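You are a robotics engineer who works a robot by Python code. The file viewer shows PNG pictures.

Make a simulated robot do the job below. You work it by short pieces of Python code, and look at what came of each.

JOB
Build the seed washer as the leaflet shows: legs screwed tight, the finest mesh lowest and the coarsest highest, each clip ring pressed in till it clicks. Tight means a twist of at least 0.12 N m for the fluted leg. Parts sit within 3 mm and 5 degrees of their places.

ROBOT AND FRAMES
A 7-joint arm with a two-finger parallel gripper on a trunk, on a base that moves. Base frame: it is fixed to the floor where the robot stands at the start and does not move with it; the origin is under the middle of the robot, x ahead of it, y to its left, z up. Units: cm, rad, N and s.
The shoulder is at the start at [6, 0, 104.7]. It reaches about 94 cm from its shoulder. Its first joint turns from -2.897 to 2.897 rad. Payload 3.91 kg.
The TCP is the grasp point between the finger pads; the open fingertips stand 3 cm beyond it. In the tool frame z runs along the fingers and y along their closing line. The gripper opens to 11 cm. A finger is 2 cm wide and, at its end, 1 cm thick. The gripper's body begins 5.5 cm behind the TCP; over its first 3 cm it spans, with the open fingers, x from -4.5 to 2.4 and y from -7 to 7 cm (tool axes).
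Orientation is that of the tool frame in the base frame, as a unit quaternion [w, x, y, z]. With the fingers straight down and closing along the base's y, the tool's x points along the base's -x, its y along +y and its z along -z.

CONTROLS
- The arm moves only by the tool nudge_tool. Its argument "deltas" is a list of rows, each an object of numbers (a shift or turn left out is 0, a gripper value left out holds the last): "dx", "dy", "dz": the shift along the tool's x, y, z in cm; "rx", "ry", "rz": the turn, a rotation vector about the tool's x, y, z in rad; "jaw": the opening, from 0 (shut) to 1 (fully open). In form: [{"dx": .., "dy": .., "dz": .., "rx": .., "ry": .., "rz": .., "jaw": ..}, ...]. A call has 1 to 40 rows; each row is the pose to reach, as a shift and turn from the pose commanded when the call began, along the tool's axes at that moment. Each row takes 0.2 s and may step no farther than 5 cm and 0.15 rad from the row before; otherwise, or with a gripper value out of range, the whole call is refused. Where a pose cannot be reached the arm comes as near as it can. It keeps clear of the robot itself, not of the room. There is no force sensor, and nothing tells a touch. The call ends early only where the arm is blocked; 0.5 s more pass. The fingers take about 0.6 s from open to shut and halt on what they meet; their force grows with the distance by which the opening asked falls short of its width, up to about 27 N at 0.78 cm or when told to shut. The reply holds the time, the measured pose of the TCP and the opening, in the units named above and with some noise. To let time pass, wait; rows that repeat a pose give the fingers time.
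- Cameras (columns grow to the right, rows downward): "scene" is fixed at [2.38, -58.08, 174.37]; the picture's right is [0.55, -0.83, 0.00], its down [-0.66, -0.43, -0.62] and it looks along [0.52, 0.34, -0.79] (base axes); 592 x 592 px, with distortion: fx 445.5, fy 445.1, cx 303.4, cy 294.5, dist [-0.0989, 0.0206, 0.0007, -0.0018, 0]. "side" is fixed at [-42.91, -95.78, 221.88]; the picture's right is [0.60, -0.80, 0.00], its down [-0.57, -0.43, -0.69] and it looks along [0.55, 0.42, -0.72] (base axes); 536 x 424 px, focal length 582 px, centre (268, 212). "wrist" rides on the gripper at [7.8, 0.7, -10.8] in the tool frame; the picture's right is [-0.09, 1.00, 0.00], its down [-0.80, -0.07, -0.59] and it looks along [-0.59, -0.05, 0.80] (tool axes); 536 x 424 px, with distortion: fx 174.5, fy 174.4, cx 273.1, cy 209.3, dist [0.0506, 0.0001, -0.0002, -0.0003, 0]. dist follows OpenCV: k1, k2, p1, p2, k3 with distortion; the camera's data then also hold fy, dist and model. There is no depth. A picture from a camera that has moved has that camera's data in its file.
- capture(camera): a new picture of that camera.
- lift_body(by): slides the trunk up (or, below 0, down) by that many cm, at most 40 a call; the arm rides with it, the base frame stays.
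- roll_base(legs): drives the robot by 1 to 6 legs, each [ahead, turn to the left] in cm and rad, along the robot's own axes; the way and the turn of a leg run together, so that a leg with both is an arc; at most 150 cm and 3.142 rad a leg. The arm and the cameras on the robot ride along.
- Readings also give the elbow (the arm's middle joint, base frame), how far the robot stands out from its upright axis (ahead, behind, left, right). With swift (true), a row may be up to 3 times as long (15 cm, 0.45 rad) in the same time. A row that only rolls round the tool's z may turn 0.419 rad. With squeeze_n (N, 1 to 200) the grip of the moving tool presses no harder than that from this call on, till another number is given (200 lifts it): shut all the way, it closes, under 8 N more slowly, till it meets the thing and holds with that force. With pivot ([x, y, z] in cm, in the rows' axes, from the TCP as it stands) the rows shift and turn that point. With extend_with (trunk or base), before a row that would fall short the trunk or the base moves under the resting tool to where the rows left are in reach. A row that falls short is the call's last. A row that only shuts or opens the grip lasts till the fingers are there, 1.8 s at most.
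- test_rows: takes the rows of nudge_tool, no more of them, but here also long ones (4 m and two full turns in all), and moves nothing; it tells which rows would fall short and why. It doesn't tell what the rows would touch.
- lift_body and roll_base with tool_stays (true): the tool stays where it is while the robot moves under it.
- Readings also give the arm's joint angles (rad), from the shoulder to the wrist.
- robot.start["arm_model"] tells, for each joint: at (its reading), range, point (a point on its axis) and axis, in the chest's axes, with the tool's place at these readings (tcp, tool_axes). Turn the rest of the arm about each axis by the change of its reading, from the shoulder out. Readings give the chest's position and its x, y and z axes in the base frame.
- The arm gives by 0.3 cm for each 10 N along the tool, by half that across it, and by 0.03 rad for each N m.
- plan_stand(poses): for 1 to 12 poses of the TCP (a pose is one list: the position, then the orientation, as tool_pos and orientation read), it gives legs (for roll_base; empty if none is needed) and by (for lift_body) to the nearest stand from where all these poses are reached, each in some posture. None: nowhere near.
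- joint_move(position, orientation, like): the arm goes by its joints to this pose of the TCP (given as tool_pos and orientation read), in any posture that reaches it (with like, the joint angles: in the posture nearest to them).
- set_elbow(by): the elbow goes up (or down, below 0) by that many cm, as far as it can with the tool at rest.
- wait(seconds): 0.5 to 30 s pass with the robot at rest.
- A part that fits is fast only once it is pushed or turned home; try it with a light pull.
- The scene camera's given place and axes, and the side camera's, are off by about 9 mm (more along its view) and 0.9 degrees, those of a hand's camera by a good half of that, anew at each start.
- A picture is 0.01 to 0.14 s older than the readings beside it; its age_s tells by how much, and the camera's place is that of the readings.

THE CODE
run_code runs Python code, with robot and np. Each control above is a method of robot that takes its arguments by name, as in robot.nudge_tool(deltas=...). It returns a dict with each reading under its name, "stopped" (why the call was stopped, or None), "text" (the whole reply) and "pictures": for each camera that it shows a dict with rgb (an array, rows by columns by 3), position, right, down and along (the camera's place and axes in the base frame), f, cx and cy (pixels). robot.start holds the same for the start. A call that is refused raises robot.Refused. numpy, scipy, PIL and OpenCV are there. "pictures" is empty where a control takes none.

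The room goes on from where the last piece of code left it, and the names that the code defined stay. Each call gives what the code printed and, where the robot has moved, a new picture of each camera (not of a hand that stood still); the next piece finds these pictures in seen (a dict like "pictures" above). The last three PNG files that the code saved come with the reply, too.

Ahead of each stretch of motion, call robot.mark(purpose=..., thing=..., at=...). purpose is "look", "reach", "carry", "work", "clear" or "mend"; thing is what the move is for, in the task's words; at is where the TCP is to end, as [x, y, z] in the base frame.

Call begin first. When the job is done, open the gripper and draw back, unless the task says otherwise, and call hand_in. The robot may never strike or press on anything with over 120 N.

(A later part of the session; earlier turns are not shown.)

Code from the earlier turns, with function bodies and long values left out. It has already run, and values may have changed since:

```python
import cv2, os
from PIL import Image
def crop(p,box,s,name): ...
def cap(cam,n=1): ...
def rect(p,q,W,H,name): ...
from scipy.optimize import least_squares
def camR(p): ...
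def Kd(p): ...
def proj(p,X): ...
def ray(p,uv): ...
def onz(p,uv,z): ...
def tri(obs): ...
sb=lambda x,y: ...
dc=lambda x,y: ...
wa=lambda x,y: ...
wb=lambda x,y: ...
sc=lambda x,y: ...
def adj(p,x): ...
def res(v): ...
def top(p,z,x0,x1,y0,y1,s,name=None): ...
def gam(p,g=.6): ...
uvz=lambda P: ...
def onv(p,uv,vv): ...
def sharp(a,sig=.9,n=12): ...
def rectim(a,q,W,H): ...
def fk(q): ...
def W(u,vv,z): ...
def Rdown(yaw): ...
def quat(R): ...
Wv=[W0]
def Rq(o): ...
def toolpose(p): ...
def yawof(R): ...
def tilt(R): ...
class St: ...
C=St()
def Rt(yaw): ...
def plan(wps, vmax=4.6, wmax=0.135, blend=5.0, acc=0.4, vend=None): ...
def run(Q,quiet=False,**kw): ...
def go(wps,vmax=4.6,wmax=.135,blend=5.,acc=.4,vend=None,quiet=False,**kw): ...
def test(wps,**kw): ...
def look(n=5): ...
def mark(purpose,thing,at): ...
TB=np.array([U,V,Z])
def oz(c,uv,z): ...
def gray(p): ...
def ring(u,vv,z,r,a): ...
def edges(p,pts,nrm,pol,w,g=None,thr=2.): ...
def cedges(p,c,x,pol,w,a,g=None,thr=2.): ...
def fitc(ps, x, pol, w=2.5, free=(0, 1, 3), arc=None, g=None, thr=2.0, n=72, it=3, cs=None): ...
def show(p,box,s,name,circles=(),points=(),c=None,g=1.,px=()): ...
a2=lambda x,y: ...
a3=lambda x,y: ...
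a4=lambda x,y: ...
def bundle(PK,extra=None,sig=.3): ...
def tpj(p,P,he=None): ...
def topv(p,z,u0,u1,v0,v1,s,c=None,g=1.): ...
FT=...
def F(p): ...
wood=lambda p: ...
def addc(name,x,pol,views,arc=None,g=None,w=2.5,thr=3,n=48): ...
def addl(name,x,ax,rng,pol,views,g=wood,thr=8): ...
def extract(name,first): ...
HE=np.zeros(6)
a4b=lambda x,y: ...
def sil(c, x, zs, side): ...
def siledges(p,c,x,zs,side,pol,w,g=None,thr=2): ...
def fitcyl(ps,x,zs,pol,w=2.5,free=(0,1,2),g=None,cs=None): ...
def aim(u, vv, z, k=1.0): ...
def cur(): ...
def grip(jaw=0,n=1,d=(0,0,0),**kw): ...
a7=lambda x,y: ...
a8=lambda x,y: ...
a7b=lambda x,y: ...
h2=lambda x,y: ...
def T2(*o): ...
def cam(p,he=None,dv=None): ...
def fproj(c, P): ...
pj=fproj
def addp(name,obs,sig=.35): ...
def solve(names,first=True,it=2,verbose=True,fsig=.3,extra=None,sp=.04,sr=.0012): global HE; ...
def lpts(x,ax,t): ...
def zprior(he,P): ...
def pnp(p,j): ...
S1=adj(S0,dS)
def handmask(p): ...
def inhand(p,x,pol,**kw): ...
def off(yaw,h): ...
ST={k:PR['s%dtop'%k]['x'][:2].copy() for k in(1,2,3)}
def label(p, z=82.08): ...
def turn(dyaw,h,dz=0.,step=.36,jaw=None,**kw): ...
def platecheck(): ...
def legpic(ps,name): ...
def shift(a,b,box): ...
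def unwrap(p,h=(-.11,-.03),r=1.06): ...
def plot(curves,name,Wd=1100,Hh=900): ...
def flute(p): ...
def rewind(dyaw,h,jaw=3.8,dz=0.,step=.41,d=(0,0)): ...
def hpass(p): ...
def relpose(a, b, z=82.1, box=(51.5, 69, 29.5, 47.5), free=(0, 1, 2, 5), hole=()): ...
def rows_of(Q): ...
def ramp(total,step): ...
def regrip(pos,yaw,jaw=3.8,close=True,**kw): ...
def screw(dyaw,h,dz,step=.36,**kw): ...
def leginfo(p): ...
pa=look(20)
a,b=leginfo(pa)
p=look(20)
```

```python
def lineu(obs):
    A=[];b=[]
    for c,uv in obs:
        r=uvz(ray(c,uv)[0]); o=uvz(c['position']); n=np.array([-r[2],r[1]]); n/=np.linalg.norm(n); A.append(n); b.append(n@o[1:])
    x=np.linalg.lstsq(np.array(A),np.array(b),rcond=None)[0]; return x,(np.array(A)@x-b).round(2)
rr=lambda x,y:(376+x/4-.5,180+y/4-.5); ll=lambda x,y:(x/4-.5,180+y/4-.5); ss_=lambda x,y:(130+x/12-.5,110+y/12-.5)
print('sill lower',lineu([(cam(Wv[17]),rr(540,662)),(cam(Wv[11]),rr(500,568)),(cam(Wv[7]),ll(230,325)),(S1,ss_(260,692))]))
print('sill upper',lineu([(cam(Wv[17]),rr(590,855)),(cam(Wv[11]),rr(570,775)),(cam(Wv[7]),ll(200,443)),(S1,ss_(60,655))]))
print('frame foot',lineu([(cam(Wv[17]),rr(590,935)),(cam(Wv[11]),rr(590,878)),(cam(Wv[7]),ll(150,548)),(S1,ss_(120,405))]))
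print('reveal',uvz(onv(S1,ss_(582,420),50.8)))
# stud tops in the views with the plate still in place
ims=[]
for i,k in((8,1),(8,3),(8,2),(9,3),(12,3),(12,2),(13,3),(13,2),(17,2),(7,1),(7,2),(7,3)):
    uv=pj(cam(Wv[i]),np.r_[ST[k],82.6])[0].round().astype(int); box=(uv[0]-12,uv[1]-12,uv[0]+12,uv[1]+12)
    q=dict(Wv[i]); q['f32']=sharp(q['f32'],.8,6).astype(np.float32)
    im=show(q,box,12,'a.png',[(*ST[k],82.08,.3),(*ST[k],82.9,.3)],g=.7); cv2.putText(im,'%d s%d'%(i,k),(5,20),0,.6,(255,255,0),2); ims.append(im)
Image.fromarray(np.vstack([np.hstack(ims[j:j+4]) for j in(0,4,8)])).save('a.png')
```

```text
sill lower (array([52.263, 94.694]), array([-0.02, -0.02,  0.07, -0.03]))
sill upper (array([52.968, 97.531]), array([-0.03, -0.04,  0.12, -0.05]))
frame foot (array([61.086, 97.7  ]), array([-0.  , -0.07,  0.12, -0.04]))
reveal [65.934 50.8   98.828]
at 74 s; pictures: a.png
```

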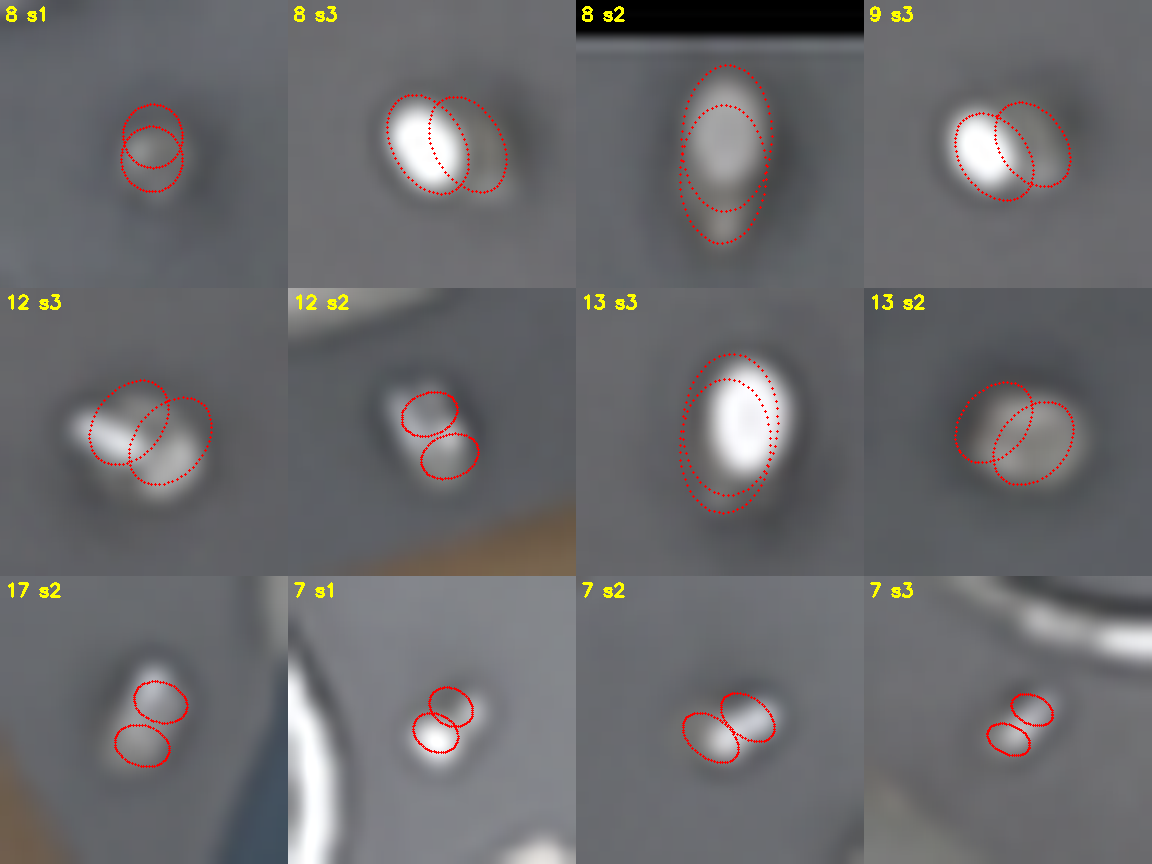

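```python
mark('work','base plate, drawn a little from the wall',(57.1,30.4,90.4))
q=cur(); go([(q[0],q[1]-.9,q[2])],vmax=.4); p=look(8); leginfo(p); s,d=platecheck()
crop(gam(s,.7),(150,170,250,260),8,'a.png');
```

```text
t 75.0 at [57.223 33.193 90.517] err [0.138 0.405 0.197] yaw -2.550 e 0.0064 tilt [-0.002  0.004] open 2.1 q [-1.539, 1.126, -1.038, 1.682, 1.126, 1.044, 2.653] chest z 112.5
view 27
foot [-0.415 -0.022] top [-0.433 -0.05 ] rel (array([ 0.079, -0.939, -0.383]), array([ 0.   ,  0.   , -0.001]), 0.0129)
scene BR [1.17, 1.68] FR [-0.04, 2.29] label [0.02, 2.17] | side BR [0.93, 1.46] ref [0.04, 0.0]
at 75 s; pictures: scene, wrist, side, a.png
```

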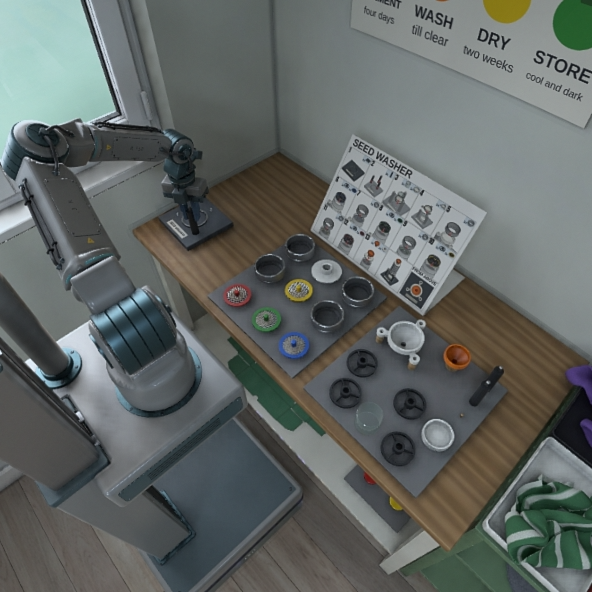

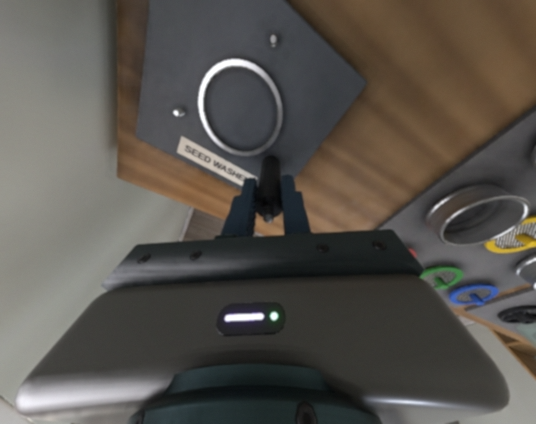

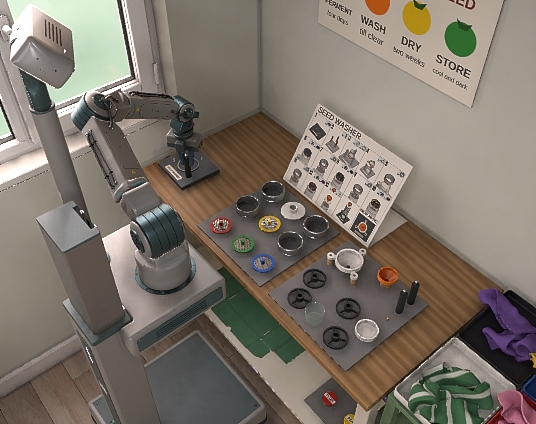

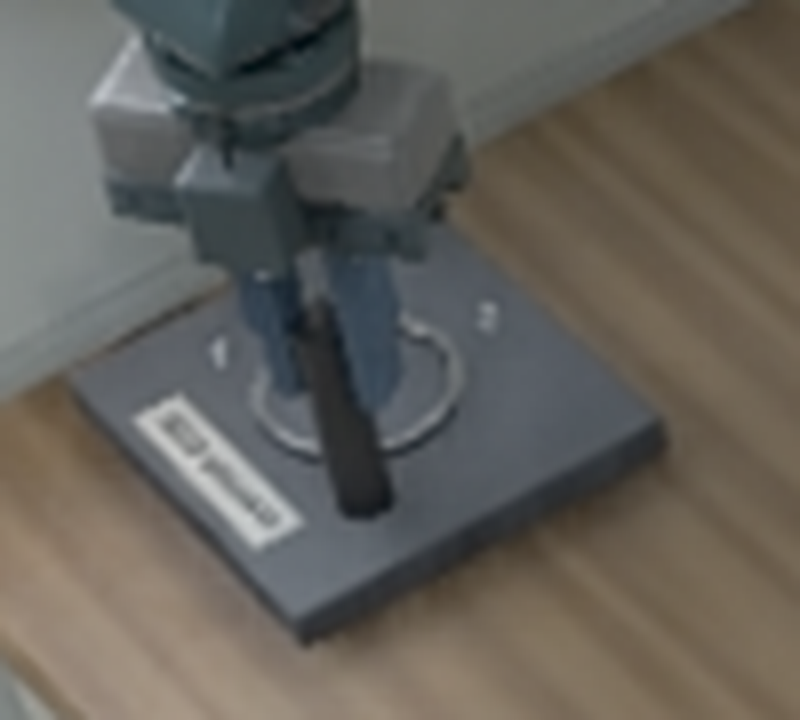

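```python
q=cur(); Q=list(plan([(q[0]+.1,q[1]-2.5,q[2])],vmax=.7)); e=Q[-1].copy(); e[1]+=.25; Q.append(e.copy()); e[4]=4.2; Q.append(e)
run(Q); p=look(10)
print(inhand(p,(0,0,8.75,1.06),1,free=(0,1),arc=(100,180),w=3),fitc(p,(60.2,35.5,82.35,3.72),2,w=6))
show(p,(120,10,400,240),4,'a.png',g=.6);
```

```text
t 76.9 at [57.319 30.756 90.402] err [0.134 0.218 0.082] yaw -2.550 e -0.0055 tilt [-0.002  0.006] open 4.19 q [-1.531, 1.1, -1.035, 1.751, 1.133, 1.014, 2.599] chest z 112.52
view 28
(array([-0.313, -0.267,  8.751,  1.06 ]), (32, 0.06)) [59.455 36.074 82.35   3.772]
at 77 s; pictures: scene, wrist, side, a.png
```

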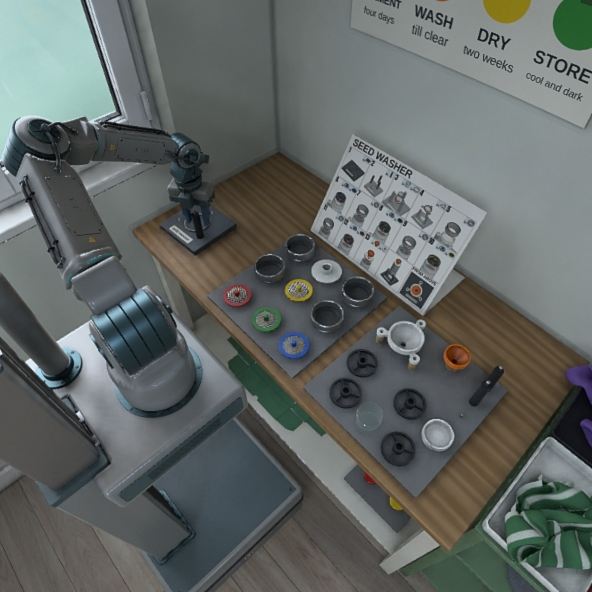

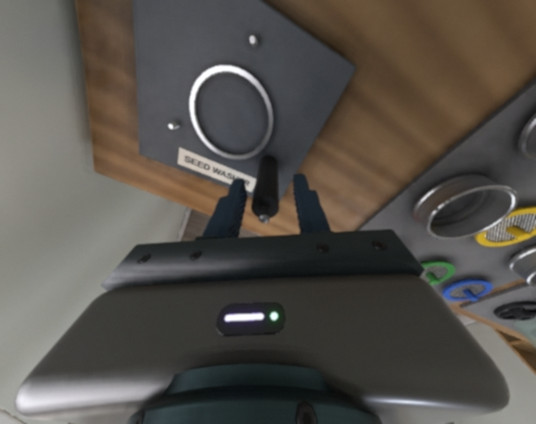

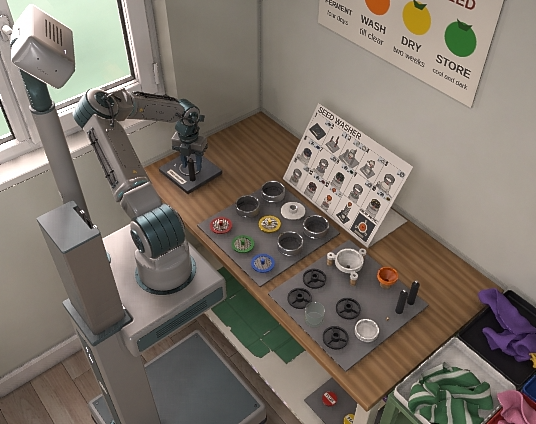

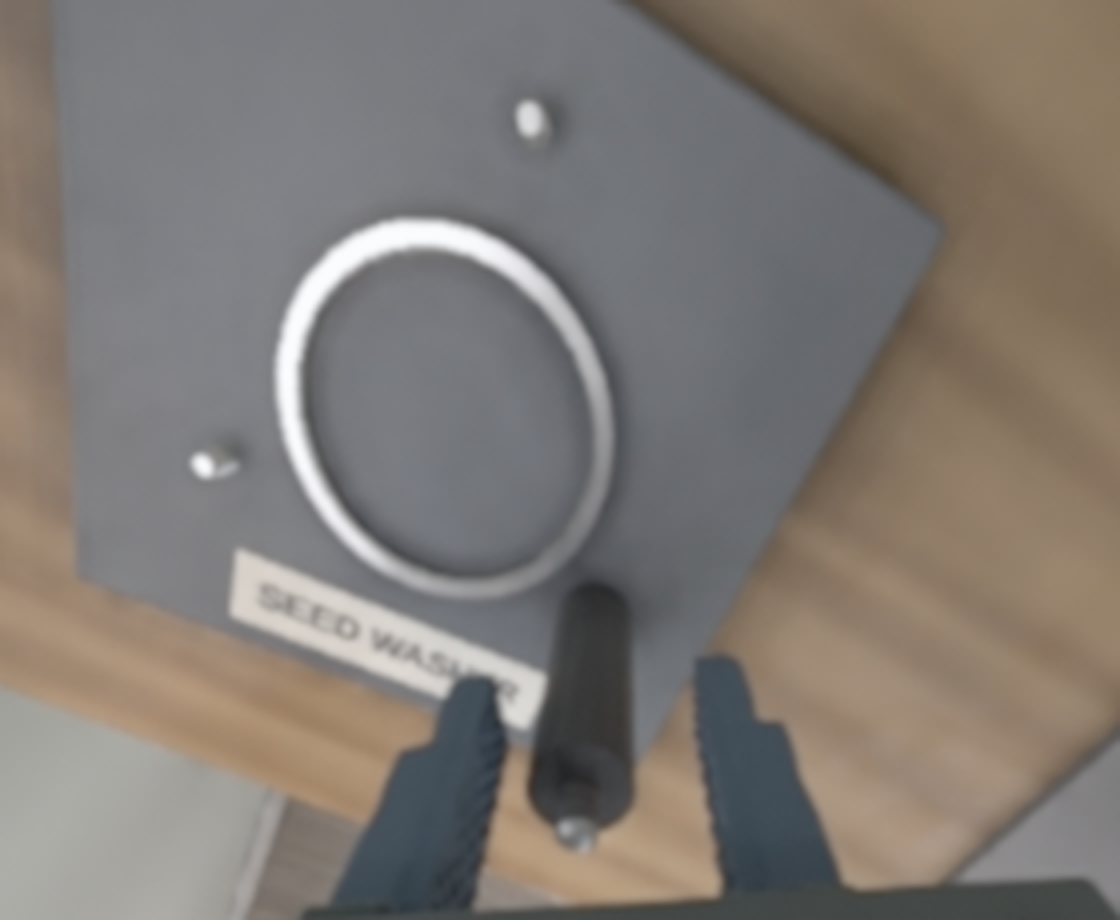

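```python
def R2(a): return np.array([[np.cos(a),-np.sin(a)],[np.sin(a),np.cos(a)]])
# plate model: z, label front, back, half width, ring dz, ring r, half size, stud radius, stud height
PM=np.array([82.0,-7.15,-5.08,4.45,.3,3.73,8.5,5.7,.85])
def pl(pose,xy,z): return np.c_[np.atleast_2d(xy)@R2(pose[2]).T+pose[:2],np.broadcast_to(z,len(np.atleast_2d(xy)))]
def pcurves(m,t):
    o=np.ones_like(t); mid=(m[1]+m[2])/2
    return {'lf':(np.c_[m[1]*o,t*4],m[0],(1,0),1,'g'),'lb':(np.c_[m[2]*o,t*4],m[0],(-1,0),1,'g'),'lr':(np.c_[mid+t*.6,-m[3]*o],m[0],(0,1),1,'g'),'ll':(np.c_[mid+t*.6,m[3]*o],m[0],(0,-1),1,'g'),
     'ring':(m[5]*np.c_[np.cos(t*np.pi),np.sin(t*np.pi)],m[0]+m[4],None,2,'g')}
def studs(pose,m=None):
    m=PM if m is None else m
    return {k:pl(pose,m[7]*np.array([np.cos(a),np.sin(a)]),m[0])[0] for k,a in((1,-2*np.pi/3),(2,0),(3,2*np.pi/3))}
def pextract(p,c,pose,m,w,use=None,legs=()):
    E={}
    for k in('lf','lb','lr','ll','ring'):
        if use and k not in use: continue
        t=np.linspace(-1,1,{'lr':8,'ll':8,'ring':60}.get(k,30),endpoint=k!='ring'); xy,z,nn,pol,_=pcurves(m,t)[k]
        P_=pj(c,pl(pose,xy,z)); T=pj(c,pl(pose,pcurves(m,t+.005)[k][0],z))-P_; N=np.c_[T[:,1],-T[:,0]]; N/=np.linalg.norm(N,axis=1)[:,None]
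        if nn: N*=np.sign(np.sum(N*(pj(c,pl(pose,xy+.05*np.array(nn),z))-P_),1))[:,None]
        e,ok=edges(p,P_,N,pol,w,None,5 if nn else 3)
        ok&=~((e[:,1]>148)&(e[:,0]>252)&(e[:,0]<287))
        if ok.sum()>3: E[k]=(t[ok],e[ok],N[ok])
    return E
def presid(c,pose,m,E):
    out=[]
    for k,(t,e,N) in E.items():
        xy,z,*_=pcurves(m,t)[k]; q=np.sum((pj(c,pl(pose,xy,z))-e)*N,1); out.append(q)
    return out
def platefit(p,pose,w=4,c=None,use=None,zfree=False):
    c=c or cam(p); pose=np.array(pose,float); p0=pose.copy(); dz=0
    for k in range(3):
        E=pextract(p,c,pose,PM+np.eye(9)[0]*dz,w if k==0 else 1.5,use)
        s=least_squares(lambda y:np.r_[np.concatenate(presid(c,y[:3],PM+np.eye(9)[0]*y[3],E)),(y[2]-p0[2])*3,y[3]*(1 if zfree else 1000)],np.r_[pose,dz],loss='cauchy',f_scale=.3); pose=s.x[:3]; dz=s.x[3]
    platefit.q=(len(s.fun),round(float(np.median(abs(s.fun))),2),round(float(dz),2)); return pose
PP={}; pose=np.array([60.37,38.78,-.034])
for i in range(7,27):
    pose=platefit(Wv[i],pose,zfree=True); PP[i]=pose; print(i,pose,platefit.q)
PP[28]=platefit(Wv[28],(59.45,36.07,.1),w=6,zfree=True); print(PP[28],platefit.q)
```

```text
7 [60.313 39.061 -0.032] (138, 0.16, -0.22)
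8 [60.401 38.734 -0.027] (129, 0.2, 0.24)
9 [60.421 38.847 -0.03 ] (126, 0.17, 0.07)
10 [60.534 38.709 -0.03 ] (124, 0.16, 0.08)
11 [60.548 38.778 -0.036] (78, 0.11, 0.01)
12 [60.406 38.732 -0.043] (130, 0.13, -0.3)
13 [60.313 38.794 -0.043] (135, 0.12, -0.27)
14 [60.36  38.852 -0.038] (135, 0.2, 0.12)
15 [60.475 38.732 -0.035] (118, 0.18, 0.14)
16 [60.34  38.774 -0.034] (122, 0.19, 0.2)
17 [60.454 38.746 -0.039] (53, 0.07, -0.26)
18 [60.513 38.823 -0.038] (123, 0.17, 0.17)
19 [60.317 38.829 -0.034] (125, 0.15, 0.24)
20 [60.381 38.8   -0.044] (125, 0.2, 0.07)
21 [60.302 38.818 -0.04 ] (119, 0.21, 0.11)
22 [60.364 38.847 -0.036] (121, 0.19, 0.11)
23 [60.381 38.744 -0.032] (133, 0.2, 0.11)
24 [60.178 38.655 -0.041] (124, 0.18, 0.14)
25 [60.192 38.604 -0.041] (127, 0.2, 0.2)
26 [60.189 38.602 -0.054] (124, 0.19, 0.14)
[59.5  36.08  0.08] (120, 0.18, 0.05)
at 77 s; pictures: none, as the robot has not moved
```

```python
def platebundle():
    global HE,PM
    vs=sorted(PP); E={i:pextract(Wv[i],cam(Wv[i]),PP[i],PM,2) for i in vs}
    # stud tops where they show as a clean bright disc
    SB=[]
    for i,k in((8,3),(9,3),(13,3),(8,2),(28,2),(14,3),(15,2),(19,2),(10,2)):
        c=cam(Wv[i]); s=studs(PP[i])[k]
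        try:
            x=fitc(Wv[i],(s[0],s[1],PM[0]+PM[8],.25),-1,w=2,free=(0,1,3),n=24,thr=3); SB.append((i,k,pj(c,x[:3])[0]))
        except Exception: pass
    n=len(vs); cache={}
    def blk(i,he,m,y):
        key=(i,he.tobytes(),m.tobytes(),y.tobytes())
        if key not in cache:
            c=cam(Wv[i],he,np.r_[0,0,y[3],y[4],y[5],0]); r=[q/(.15*np.sqrt(len(q)/(6 if len(q)>32 else 2))) for q in presid(c,y[:3],m,E[i])]
            for j,k,uv in SB:
                if j==i: r.append((pj(c,studs(y[:3],m)[k]+[0,0,m[8]])[0]-uv)/.5)
            cache[key]=np.concatenate(r+[y[3:]/[.07,.0015,.0015]])
        return cache[key]
    def f(y):
        he=y[:6]; m=y[6:15]; Y=y[17:].reshape(n,6); c0=cam(Wv[2],he,np.zeros(6))
        tips=(pj(c0,(Wv[2]['tp']+np.array([[sx*y[15],yy,y[16]] for i,uv,(sx,yy) in FT])@Wv[2]['tR'].T)@TB.T)-np.array([uv for i,uv,_ in FT])).ravel()
        r=[tips/.3,(y[15:17]-[1,3])/.03,(he[3:]-[.0043,-.0053,-.0029])/.003,(m-PM)/1]
        for g in([7,8,9,10,11],[12,13,14,15,16,17,18]):
            A=Y[[vs.index(i) for i in g],:3]; r.append(((A-A.mean(0))/[.07,.07,.003]).ravel())
        return np.concatenate(r+[blk(i,he,m,Y[j]) for j,i in enumerate(vs)])
    s=least_squares(f,np.r_[HE,PM,1,3,np.concatenate([np.r_[PP[i],0,0,0] for i in vs])],loss='soft_l1',x_scale='jac',max_nfev=12)
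    cov=np.sqrt(np.diag(np.linalg.inv(s.jac.T@s.jac))); HE=s.x[:6]; PM=s.x[6:15]
    print('HE',HE[:3],HE[3:].round(4).tolist(),cov[:6].round(4).tolist()); print('PM',PM,cov[6:15],s.x[15:17],'rms',np.sqrt(np.mean(s.fun**2)))
    for j,i in enumerate(vs): y=s.x[17+6*j:23+6*j]; PP[i]=y[:3]; Wv[i]['dv']=np.r_[0,0,y[3],y[4],y[5],0]
for i in PP: Wv[i]['dv']=np.zeros(6)
HE_old=HE.copy(); platebundle(); platebundle()
for i in PP: print(i,PP[i],Wv[i]['dv'][2].round(2),(Wv[i]['dv'][3:5]*1000).round(1))
for i in(15,28):
    p=Wv[i]; s=studs(PP[i])[1]; print(i,s,'foot',fitc(p,(*s,1.06),1,free=(0,1),arc=(100,180)),'top',fitc(p,(s[0],s[1],90.4,1.06),1,free=(2,),arc=(25,110)),fitc(p,(s[0],s[1],90.4,1.06),1,free=(0,1,2),arc=(25,110)))
```

```text
HE [-0.234  0.305  0.101] [0.0043, -0.0053, -0.0026] [0.0358, 0.0353, 0.0542, 0.0017, 0.002, 0.0023]
PM [82.028 -7.142 -5.099  4.446  0.462  3.738  8.5    5.656  1.14 ] [0.1   0.036 0.026 0.023 0.022 0.019 1.    0.038 0.123] [0.967 3.012] rms 1.1876779857404798
HE [-0.198  0.411  0.135] [0.0096, -0.0091, 0.0004] [0.039, 0.0435, 0.0526, 0.002, 0.0023, 0.0029]
PM [82.279 -7.068 -5.042  4.4    0.486  3.699  8.5    5.599  1.099] [0.097 0.033 0.024 0.021 0.021 0.018 1.    0.036 0.119] [0.968 3.   ] rms 0.9433025281893572
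7 [60.415 38.728 -0.036] 0.13 [ 0.  -2.6]
8 [60.355 38.713 -0.034] -0.08 [-0.1 -0.3]
9 [60.426 38.814 -0.035] 0.03 [-0.1 -0.2]
10 [60.53  38.679 -0.036] 0.02 [0.4 0.3]
11 [60.511 38.643 -0.037] -0.0 [-0.   0.2]
12 [60.507 38.676 -0.041] 0.13 [ -0.3 -26. ]
13 [60.355 38.812 -0.036] 0.0 [ 0.3 -1.9]
14 [60.345 38.835 -0.039] 0.04 [ 0.2 -0.3]
15 [60.481 38.694 -0.041] -0.04 [0.2 0.5]
16 [60.349 38.735 -0.04 ] -0.09 [0.1 0.1]
17 [60.428 38.611 -0.038] 0.22 [0.5 0.4]
18 [60.521 38.786 -0.043] -0.06 [-0.1  0.2]
19 [60.319 38.792 -0.04 ] -0.13 [0.  0.4]
20 [60.385 38.774 -0.048] 0.03 [0.6 0.5]
21 [60.324 38.763 -0.046] -0.01 [-0.2 -0.1]
22 [60.386 38.782 -0.039] 0.0 [-0.1 -0.3]
23 [60.373 38.725 -0.037] 0.04 [ 0.3 -0.1]
24 [60.185 38.62  -0.046] -0.04 [0.1 0.5]
25 [60.183 38.589 -0.045] -0.06 [0.4 0.2]
26 [60.2   38.567 -0.06 ] -0.02 [-0.1 -0.1]
28 [59.535 36.024  0.073] 0.04 [-0.2  0.1]
15 [57.486 33.962 82.279] foot [57.335 33.861 82.279  1.06 ] top [57.486 33.962 90.867  1.06 ] [57.313 33.839 90.62   1.06 ]
28 [57.097 30.983 82.279] foot [57.049 30.931 82.279  1.06 ] top [57.097 30.983 90.545  1.06 ] [56.896 30.843 90.239  1.06 ]
at 77 s; pictures: none, as the robot has not moved
```

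```python
q=cur(); mark('clear','first leg',(q[0],q[1],97))
Q=plan([(q[0],q[1],98,None,4.5),(64,-35,100,-.3,5),(72.1,-52.6,99,0,5),(72.1,-52.6,95.5,0,5)],blend=[4,12,3])
print(len(Q)); mark('reach','second leg',(72.1,-52.6,89.4))
run(Q); p=look(8)
for z in(80.25,80.85): print(z,fitc(p,(72.2,-52.7,z,1.06),1,free=(0,1),arc=(100,180)),fitc.q)
print(fitcyl([p],(72.2,-52.7,1.05),np.linspace(82,88,15),1,free=(1,2)))
show(p,(215,115,335,235),8,'a.png',[(72.15,-52.7,80.85,1.06),(72.15,-52.7,89.2,1.06),(72.15,-52.7,90.4,.4)],[(67.1,-52.7,80.85),(67.1,-52.7,81.85)],g=.6);
```

```text
25
t 82.4 at [ 72.079 -52.621  95.362] err [-0.021 -0.021 -0.138] yaw 0.000 e -0.0016 tilt [-0.003  0.003] open 4.91 q [0.461, 1.058, -0.559, 1.112, 0.541, 1.114, -1.005] chest z 112.52
view 29
80.25 [ 72.397 -52.852  80.25    1.06 ] (32, 0.07)
80.85 [ 72.243 -52.824  80.85    1.06 ] (32, 0.04)
[ 72.2   -52.857   0.97 ]
at 82 s; pictures: scene, wrist, side, a.png
```

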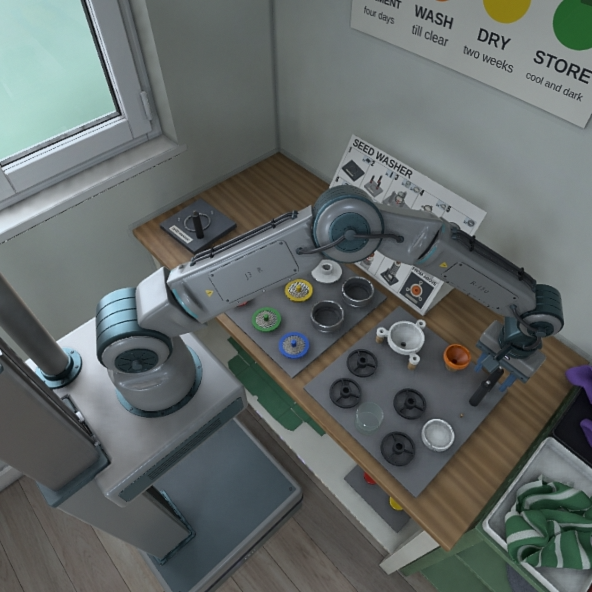

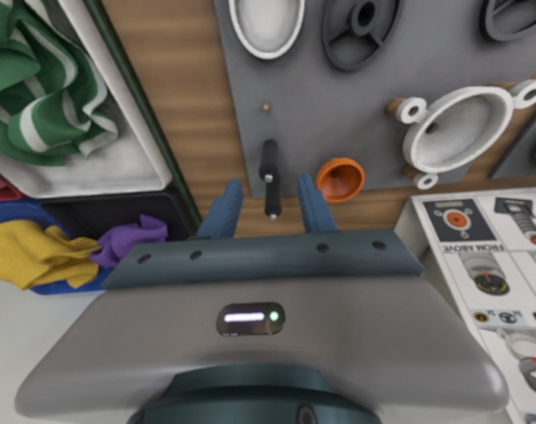

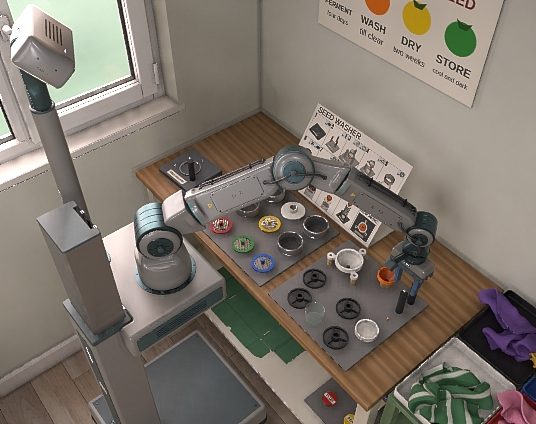

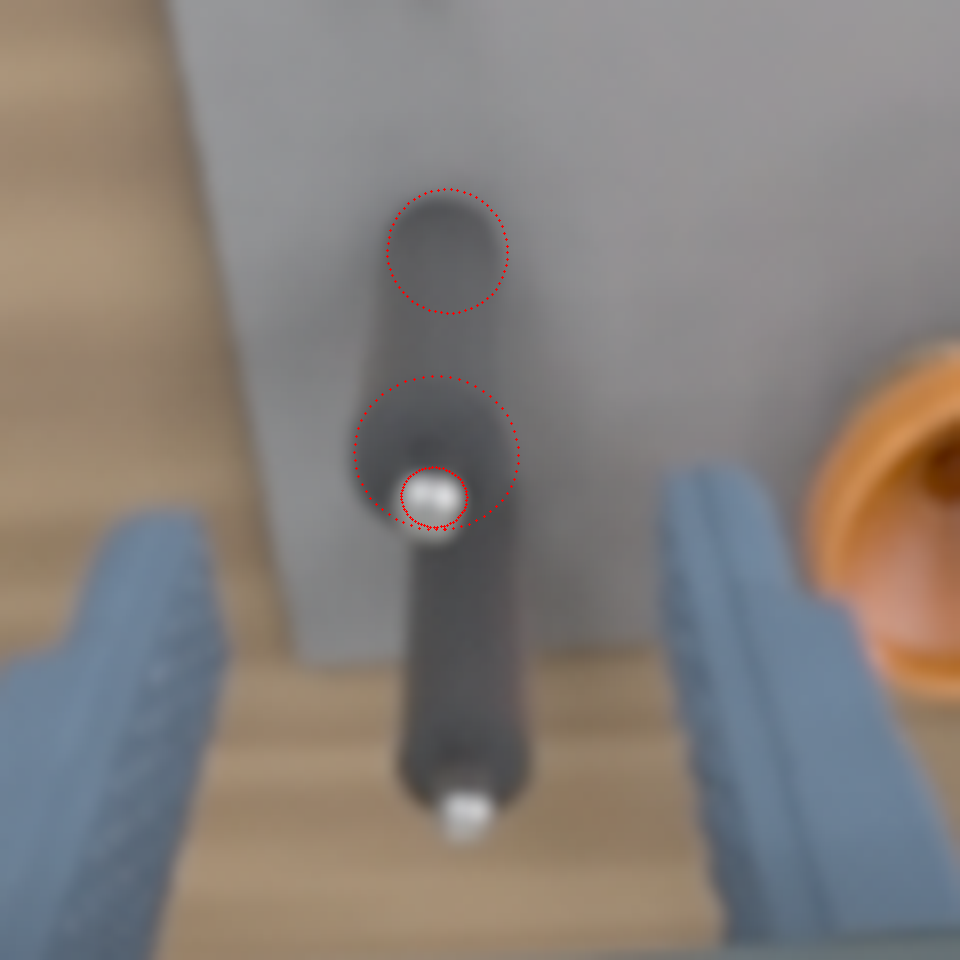

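```python
def pickleg(u,vv):
    t=np.array([u,vv,89.35])-np.r_[C.err[:2],-.18]
    Q=list(plan([(t[0],t[1],93.5,0,4.5),(*t,0,4)],blend=1.5,vmax=3)); e=Q[-1].copy(); e[4]=0; run(Q+[e])
    p=look(5); print('in hand',inhand(p,(0,0,8.4,1.06),1,free=(0,1),arc=(100,180),w=3))
pickleg(72.2,-52.78)
S=studs(PP[28]); print(S)
mark('carry','second leg',(S[2][0],S[2][1],91.2))
q=cur(); pre=S[2]-off(3.9,(1.7,0))
go([(q[0],q[1],98.5,0),(66,-30,100,.8),(pre[0],pre[1]-4,98,3.6),(pre[0],pre[1],93.6,3.9)],blend=[5,12,5],wmax=.145); p=look(10)
PP[len(Wv)-1]=pose=platefit(p,PP[28]); print(pose,platefit.q); S=studs(pose); print(S)
print('in hand',inhand(p,(0,0,8.4,1.06),1,free=(0,1),arc=(100,180),w=3))
show(p,(190,80,350,240),6,'a.png',[(*S[2],.3),(*S[2][:2],83.4,.3),(*pose[:2],82.76,3.7)],g=.6);
```

```text
t 84.4 at [ 72.362 -52.699  89.389] err [ 0.141  0.06  -0.141] yaw 0.000 e -0.0031 tilt [ 0.002 -0.001] open 2.08 q [0.471, 1.157, -0.539, 1.096, 0.581, 1.031, -1.019] chest z 112.78
view 30
in hand (array([0.248, 0.013, 8.399, 1.06 ]), (32, 0.03))
{1: array([57.097, 30.983, 82.279]), 2: array([65.119, 36.433, 82.279]), 3: array([56.388, 40.655, 82.279])}
t 91.2 at [64.092 35.558 93.746] err [0.207 0.293 0.146] yaw 3.900 e -0.0053 tilt [-0.001  0.005] open 2.08 q [-0.607, 0.902, 0.328, 1.401, -0.328, 0.888, -2.859] chest z 112.74
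view 31
[59.601 36.166  0.057] (68, 0.18, 0.0)
{1: array([57.08 , 31.166, 82.279]), 2: array([65.191, 36.482, 82.279]), 3: array([56.532, 40.849, 82.279])}
in hand (array([ 0.243, -0.006,  8.401,  1.06 ]), (30, 0.09))
at 91 s; pictures: scene, wrist, side, a.png
```

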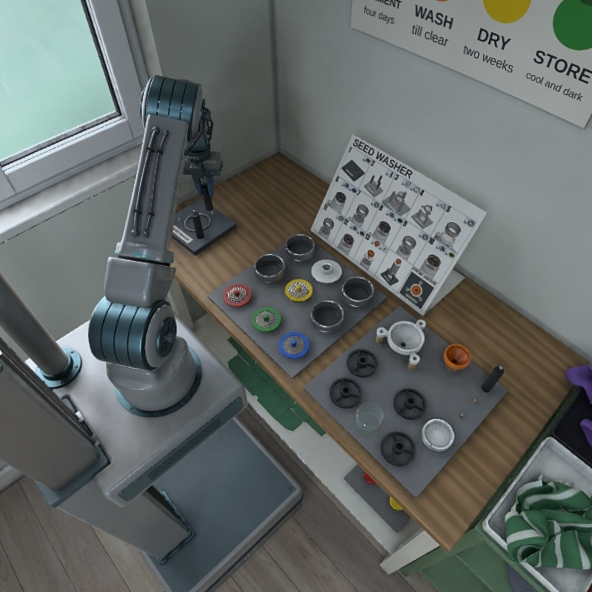

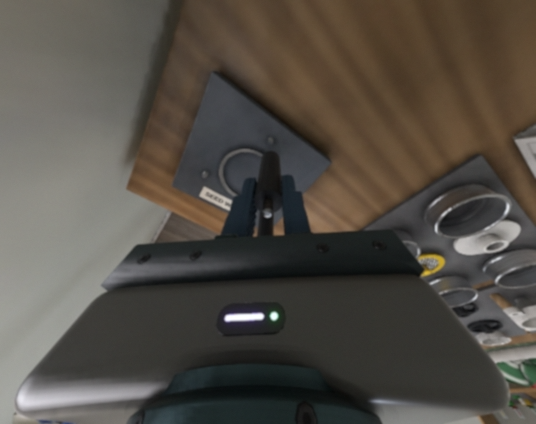

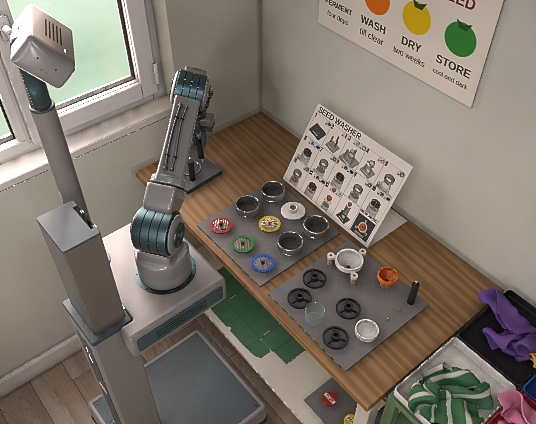

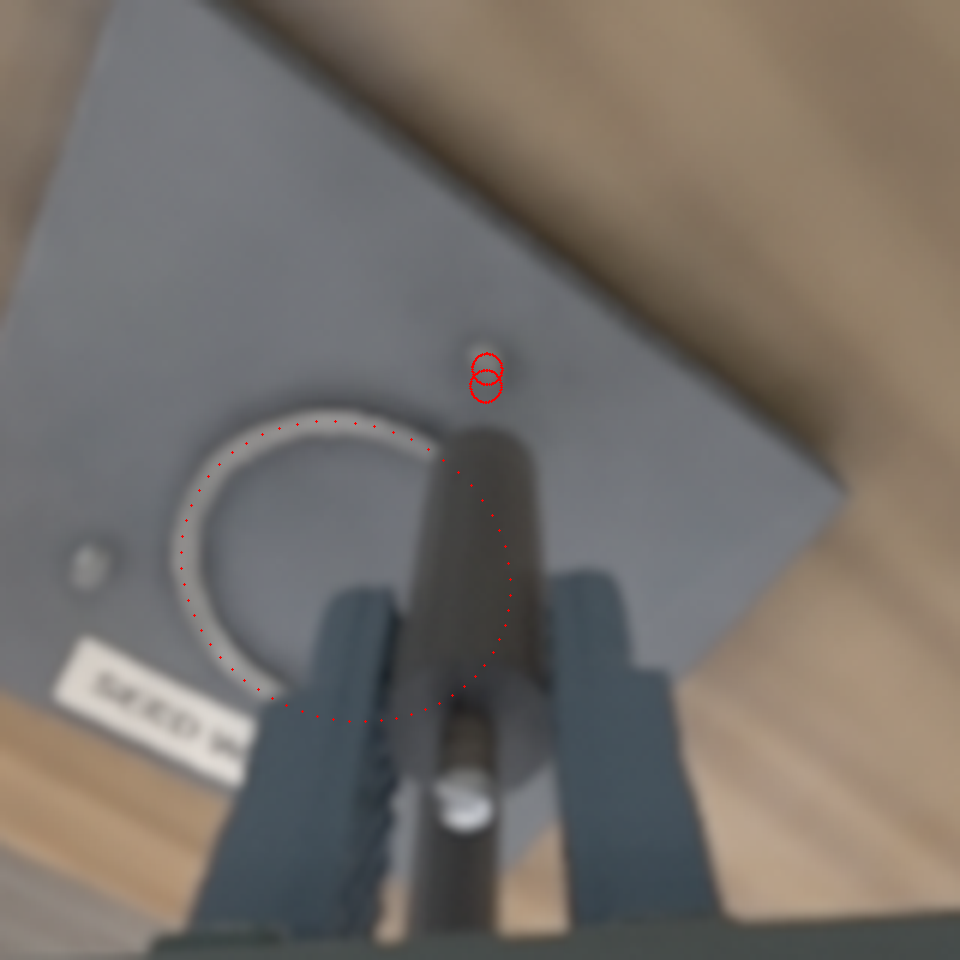

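```python
def relpose2(a,b,centre,**kw):
    box=(centre[0]-9.5,centre[0]+9.5,centre[1]-9.5,centre[1]+9.5); return relpose(a,b,z=PM[0],box=box,**kw)
p=Wv[31]; pp=cap('wrist',30); p['f32']=pp['f32']; p.pop('hp',None)
rel=relpose2(Wv[28],p,PP[28]); print(rel,uvz(p['tp'])-uvz(Wv[28]['tp']))
ims=[]
for i,k in((28,2),(28,3),(31,2),(31,3)):
    s=studs(PP[i])[k]; uv=pj(cam(Wv[i]),np.r_[s[:2],82.8])[0].round().astype(int); box=(uv[0]-12,uv[1]-12,uv[0]+12,uv[1]+12)
    q=dict(Wv[i]); a=sharp(q['f32'],.8,6).astype(np.float32); sub=a[box[1]:box[3],box[0]:box[2]]; m=np.median(sub); q['f32']=np.clip((a-m)*3+110,0,255)
    im=show(q,box,20,'a.png',[(*s[:2],PM[0],.3),(*s[:2],PM[0]+1.1,.3)]); ims.append(im)
Image.fromarray(np.vstack([np.hstack(ims[:2]),np.hstack(ims[2:])])).save('a.png')
s=S[2]; print(fitc(p,(s[0]+.1,s[1]+.1,PM[0],.3),-1,w=1.5,free=(0,1),arc=(90,180),thr=1),fitc.q)
s=studs(PP[28])[2]; print(fitc(Wv[28],(s[0],s[1],PM[0]+1.1,.25),-1,w=1.5,free=(0,1,3),thr=1),fitc.q,s)
```

```text
(array([6.355, 4.88 , 2.756]), array([0.   , 0.   , 0.029]), 0.0109) [6.773 4.801 3.343]
[65.254 36.642 82.279  0.3  ] (36, 0.1)
[65.122 36.388 83.379  0.206] (72, 0.09) [65.119 36.433 82.279]
at 91 s; pictures: a.png
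```

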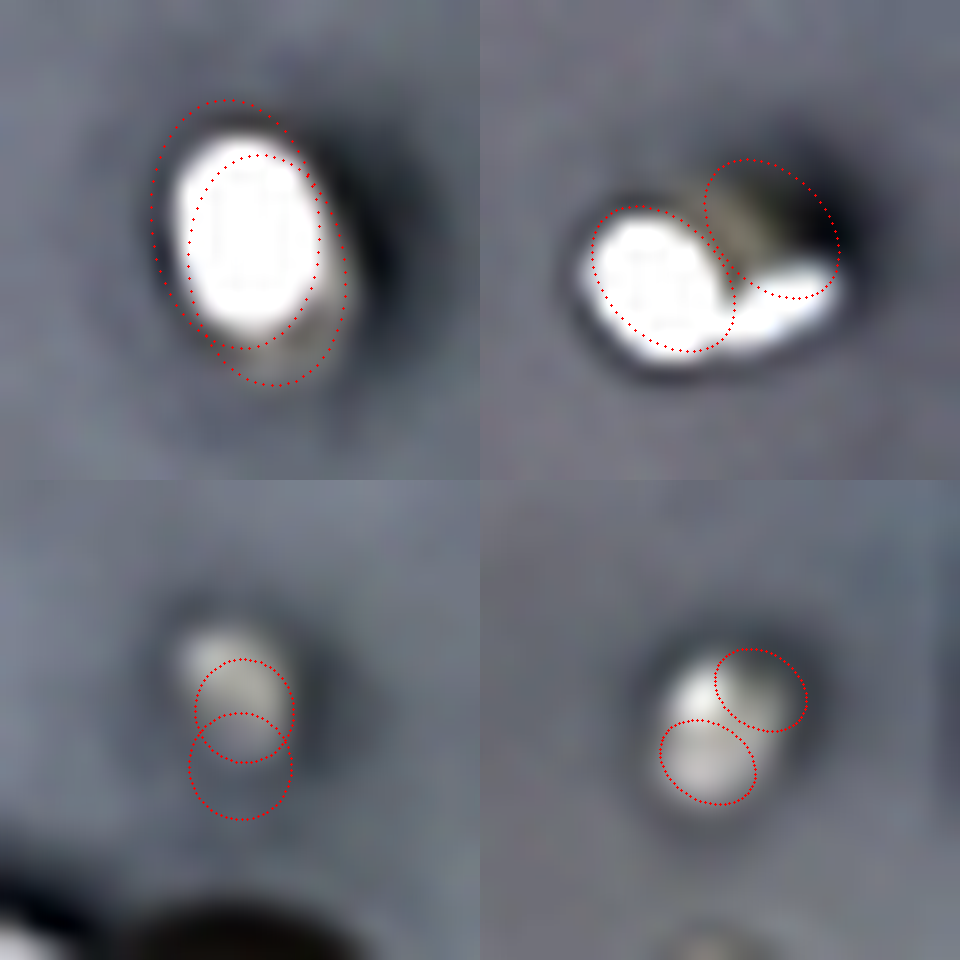

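```python
PM[7]=5.66
H=np.array([.26,0]); tgt=np.r_[65.24,36.61,92.4]-off(3.9,H); ref=Wv[31]; want=tgt-C.m
t=cur()[:3]+want
go([(t[0],t[1],t[2]+.8),tuple(t)],vmax=2,blend=.6); p=look(10)
rel=relpose2(ref,p,PP[31]); print('want',want,'got',rel,'left',want-rel[0]); print(platefit(p,PP[31]),platefit.q)
```

```text
t 92.1 at [65.117 36.359 92.454] err [0.273 0.221 0.2  ] yaw 3.900 e -0.0001 tilt [-0.002  0.002] open 2.08 q [-0.614, 0.956, 0.326, 1.335, -0.337, 0.902, -2.869] chest z 112.74
view 32
want [ 0.959  0.874 -1.346] got (array([ 0.937,  0.94 , -1.409]), array([0.   , 0.   , 0.003]), 0.0072) left [ 0.022 -0.066  0.064]
[59.602 36.019  0.052] (64, 0.13, 0.0)
at 92 s; pictures: scene, wrist, side
```

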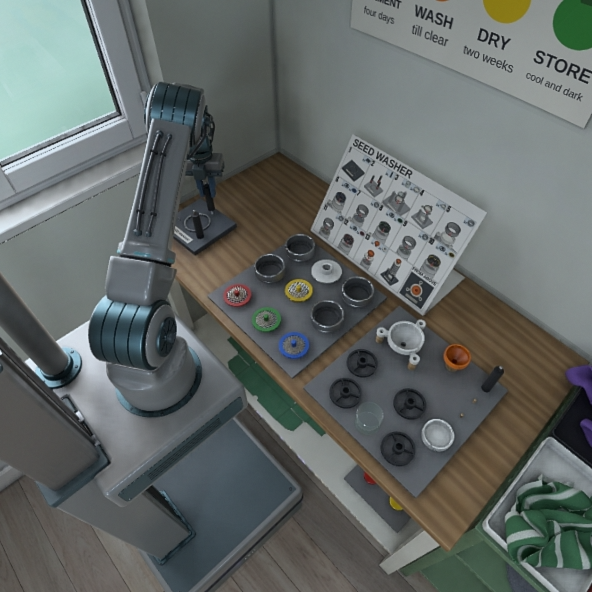

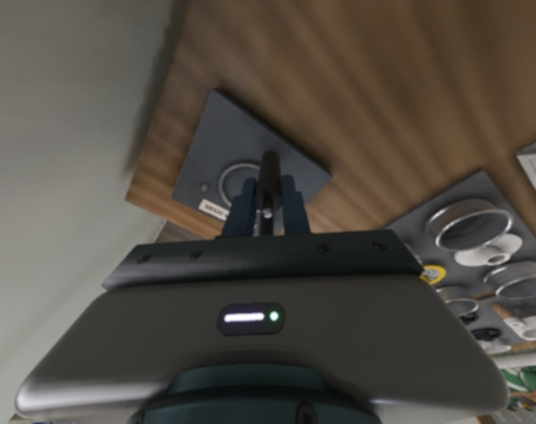

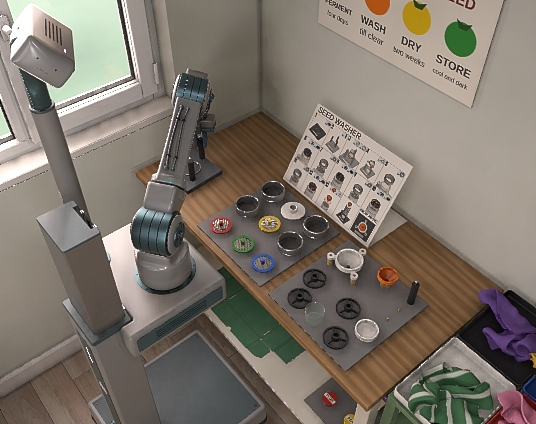

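```python
mark('work','second leg',(65.1,36.4,90.6))
q=cur(); go([(q[0]+.02,q[1]-.07,q[2]-1.45)],vmax=.6); p=look(8)
rel=relpose2(ref,p,PP[31]); print('rel',rel,'z',uvz(ref['tp'])[2]+rel[0][2],C.r['tool_pos'][2],inhand(p,(0,0,8.4,1.06),1,free=(0,1),arc=(100,180),w=3))
```

```text
t 93.3 at [65.151 36.382 90.854] err [0.287 0.315 0.049] yaw 3.900 e -0.0005 tilt [-0.004  0.002] open 2.08 q [-0.616, 0.979, 0.323, 1.335, -0.344, 0.881, -2.866] chest z 112.74
view 33
rel (array([ 0.944,  0.872, -2.839]), array([0.   , 0.   , 0.003]), 0.0075) z 90.90665432002541 90.93 (array([0.307, 0.035, 8.4  , 1.06 ]), (29, 0.11))
at 93 s; pictures: scene, wrist, side
```

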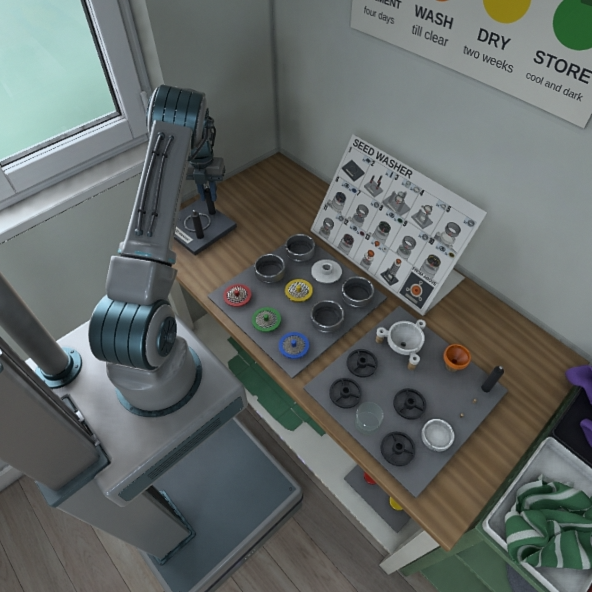

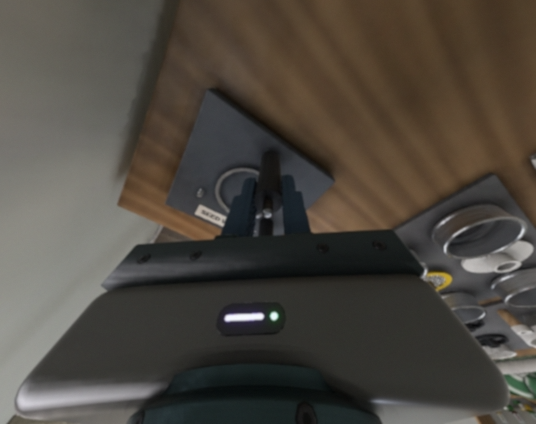

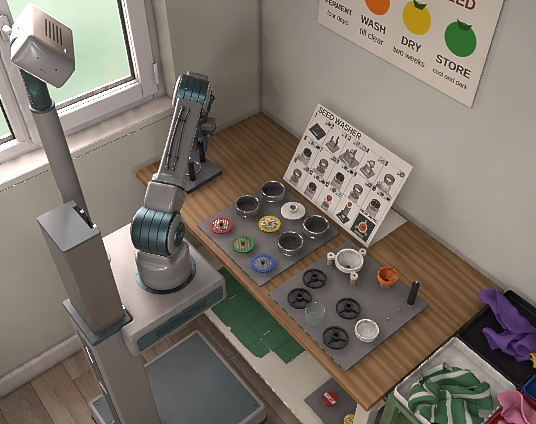

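```python
def screw(dyaw,h,dz,step=.36,dz0=0.,**kw):
    q=cur(); ax=q[:3]+off(q[3],h); fr=ramp(dyaw,step)
    return run([np.r_[ax-off(q[3]+dyaw*f,h)+[0,0,dz*f+dz0*min(1,(i+1)/2)],q[3]+dyaw*f,0] for i,f in enumerate(fr)],**kw)
def leginfo(p,depth=8.4):
    a=inhand(p,(0,0,depth,1.06),1,free=(0,1),arc=(100,180),w=3)[0]
    rel=relpose2(ref,p,pose); print('foot',a[:2],'rel',rel,'elbow',uvz(np.array(C.r['elbow']))); return a
pa=Wv[-1]
screw(-6.5,(.27,0),-.1,dz0=-.25); p=look(15); leginfo(p)
plot([np.clip(flute(q),-.02,.02)-.03*i for i,q in enumerate([pa,p])],'a.png',Hh=300)
```

```text
t 97.8 at [65.127 36.32  90.771] err [0.298 0.206 0.317] yaw -2.600 e 0.0005 tilt [0.005 0.005] open 2.08 q [-1.33, 1.206, -0.988, 1.342, 1.037, 1.131, 2.827] chest z 112.68
view 34
foot [0.256 0.006] rel (array([ 0.83 ,  0.911, -2.989]), array([0.   , 0.   , 0.002]), 0.0076) elbow [ 33.963  25.361 124.41 ]
at 98 s; pictures: scene, wrist, side, a.png
```

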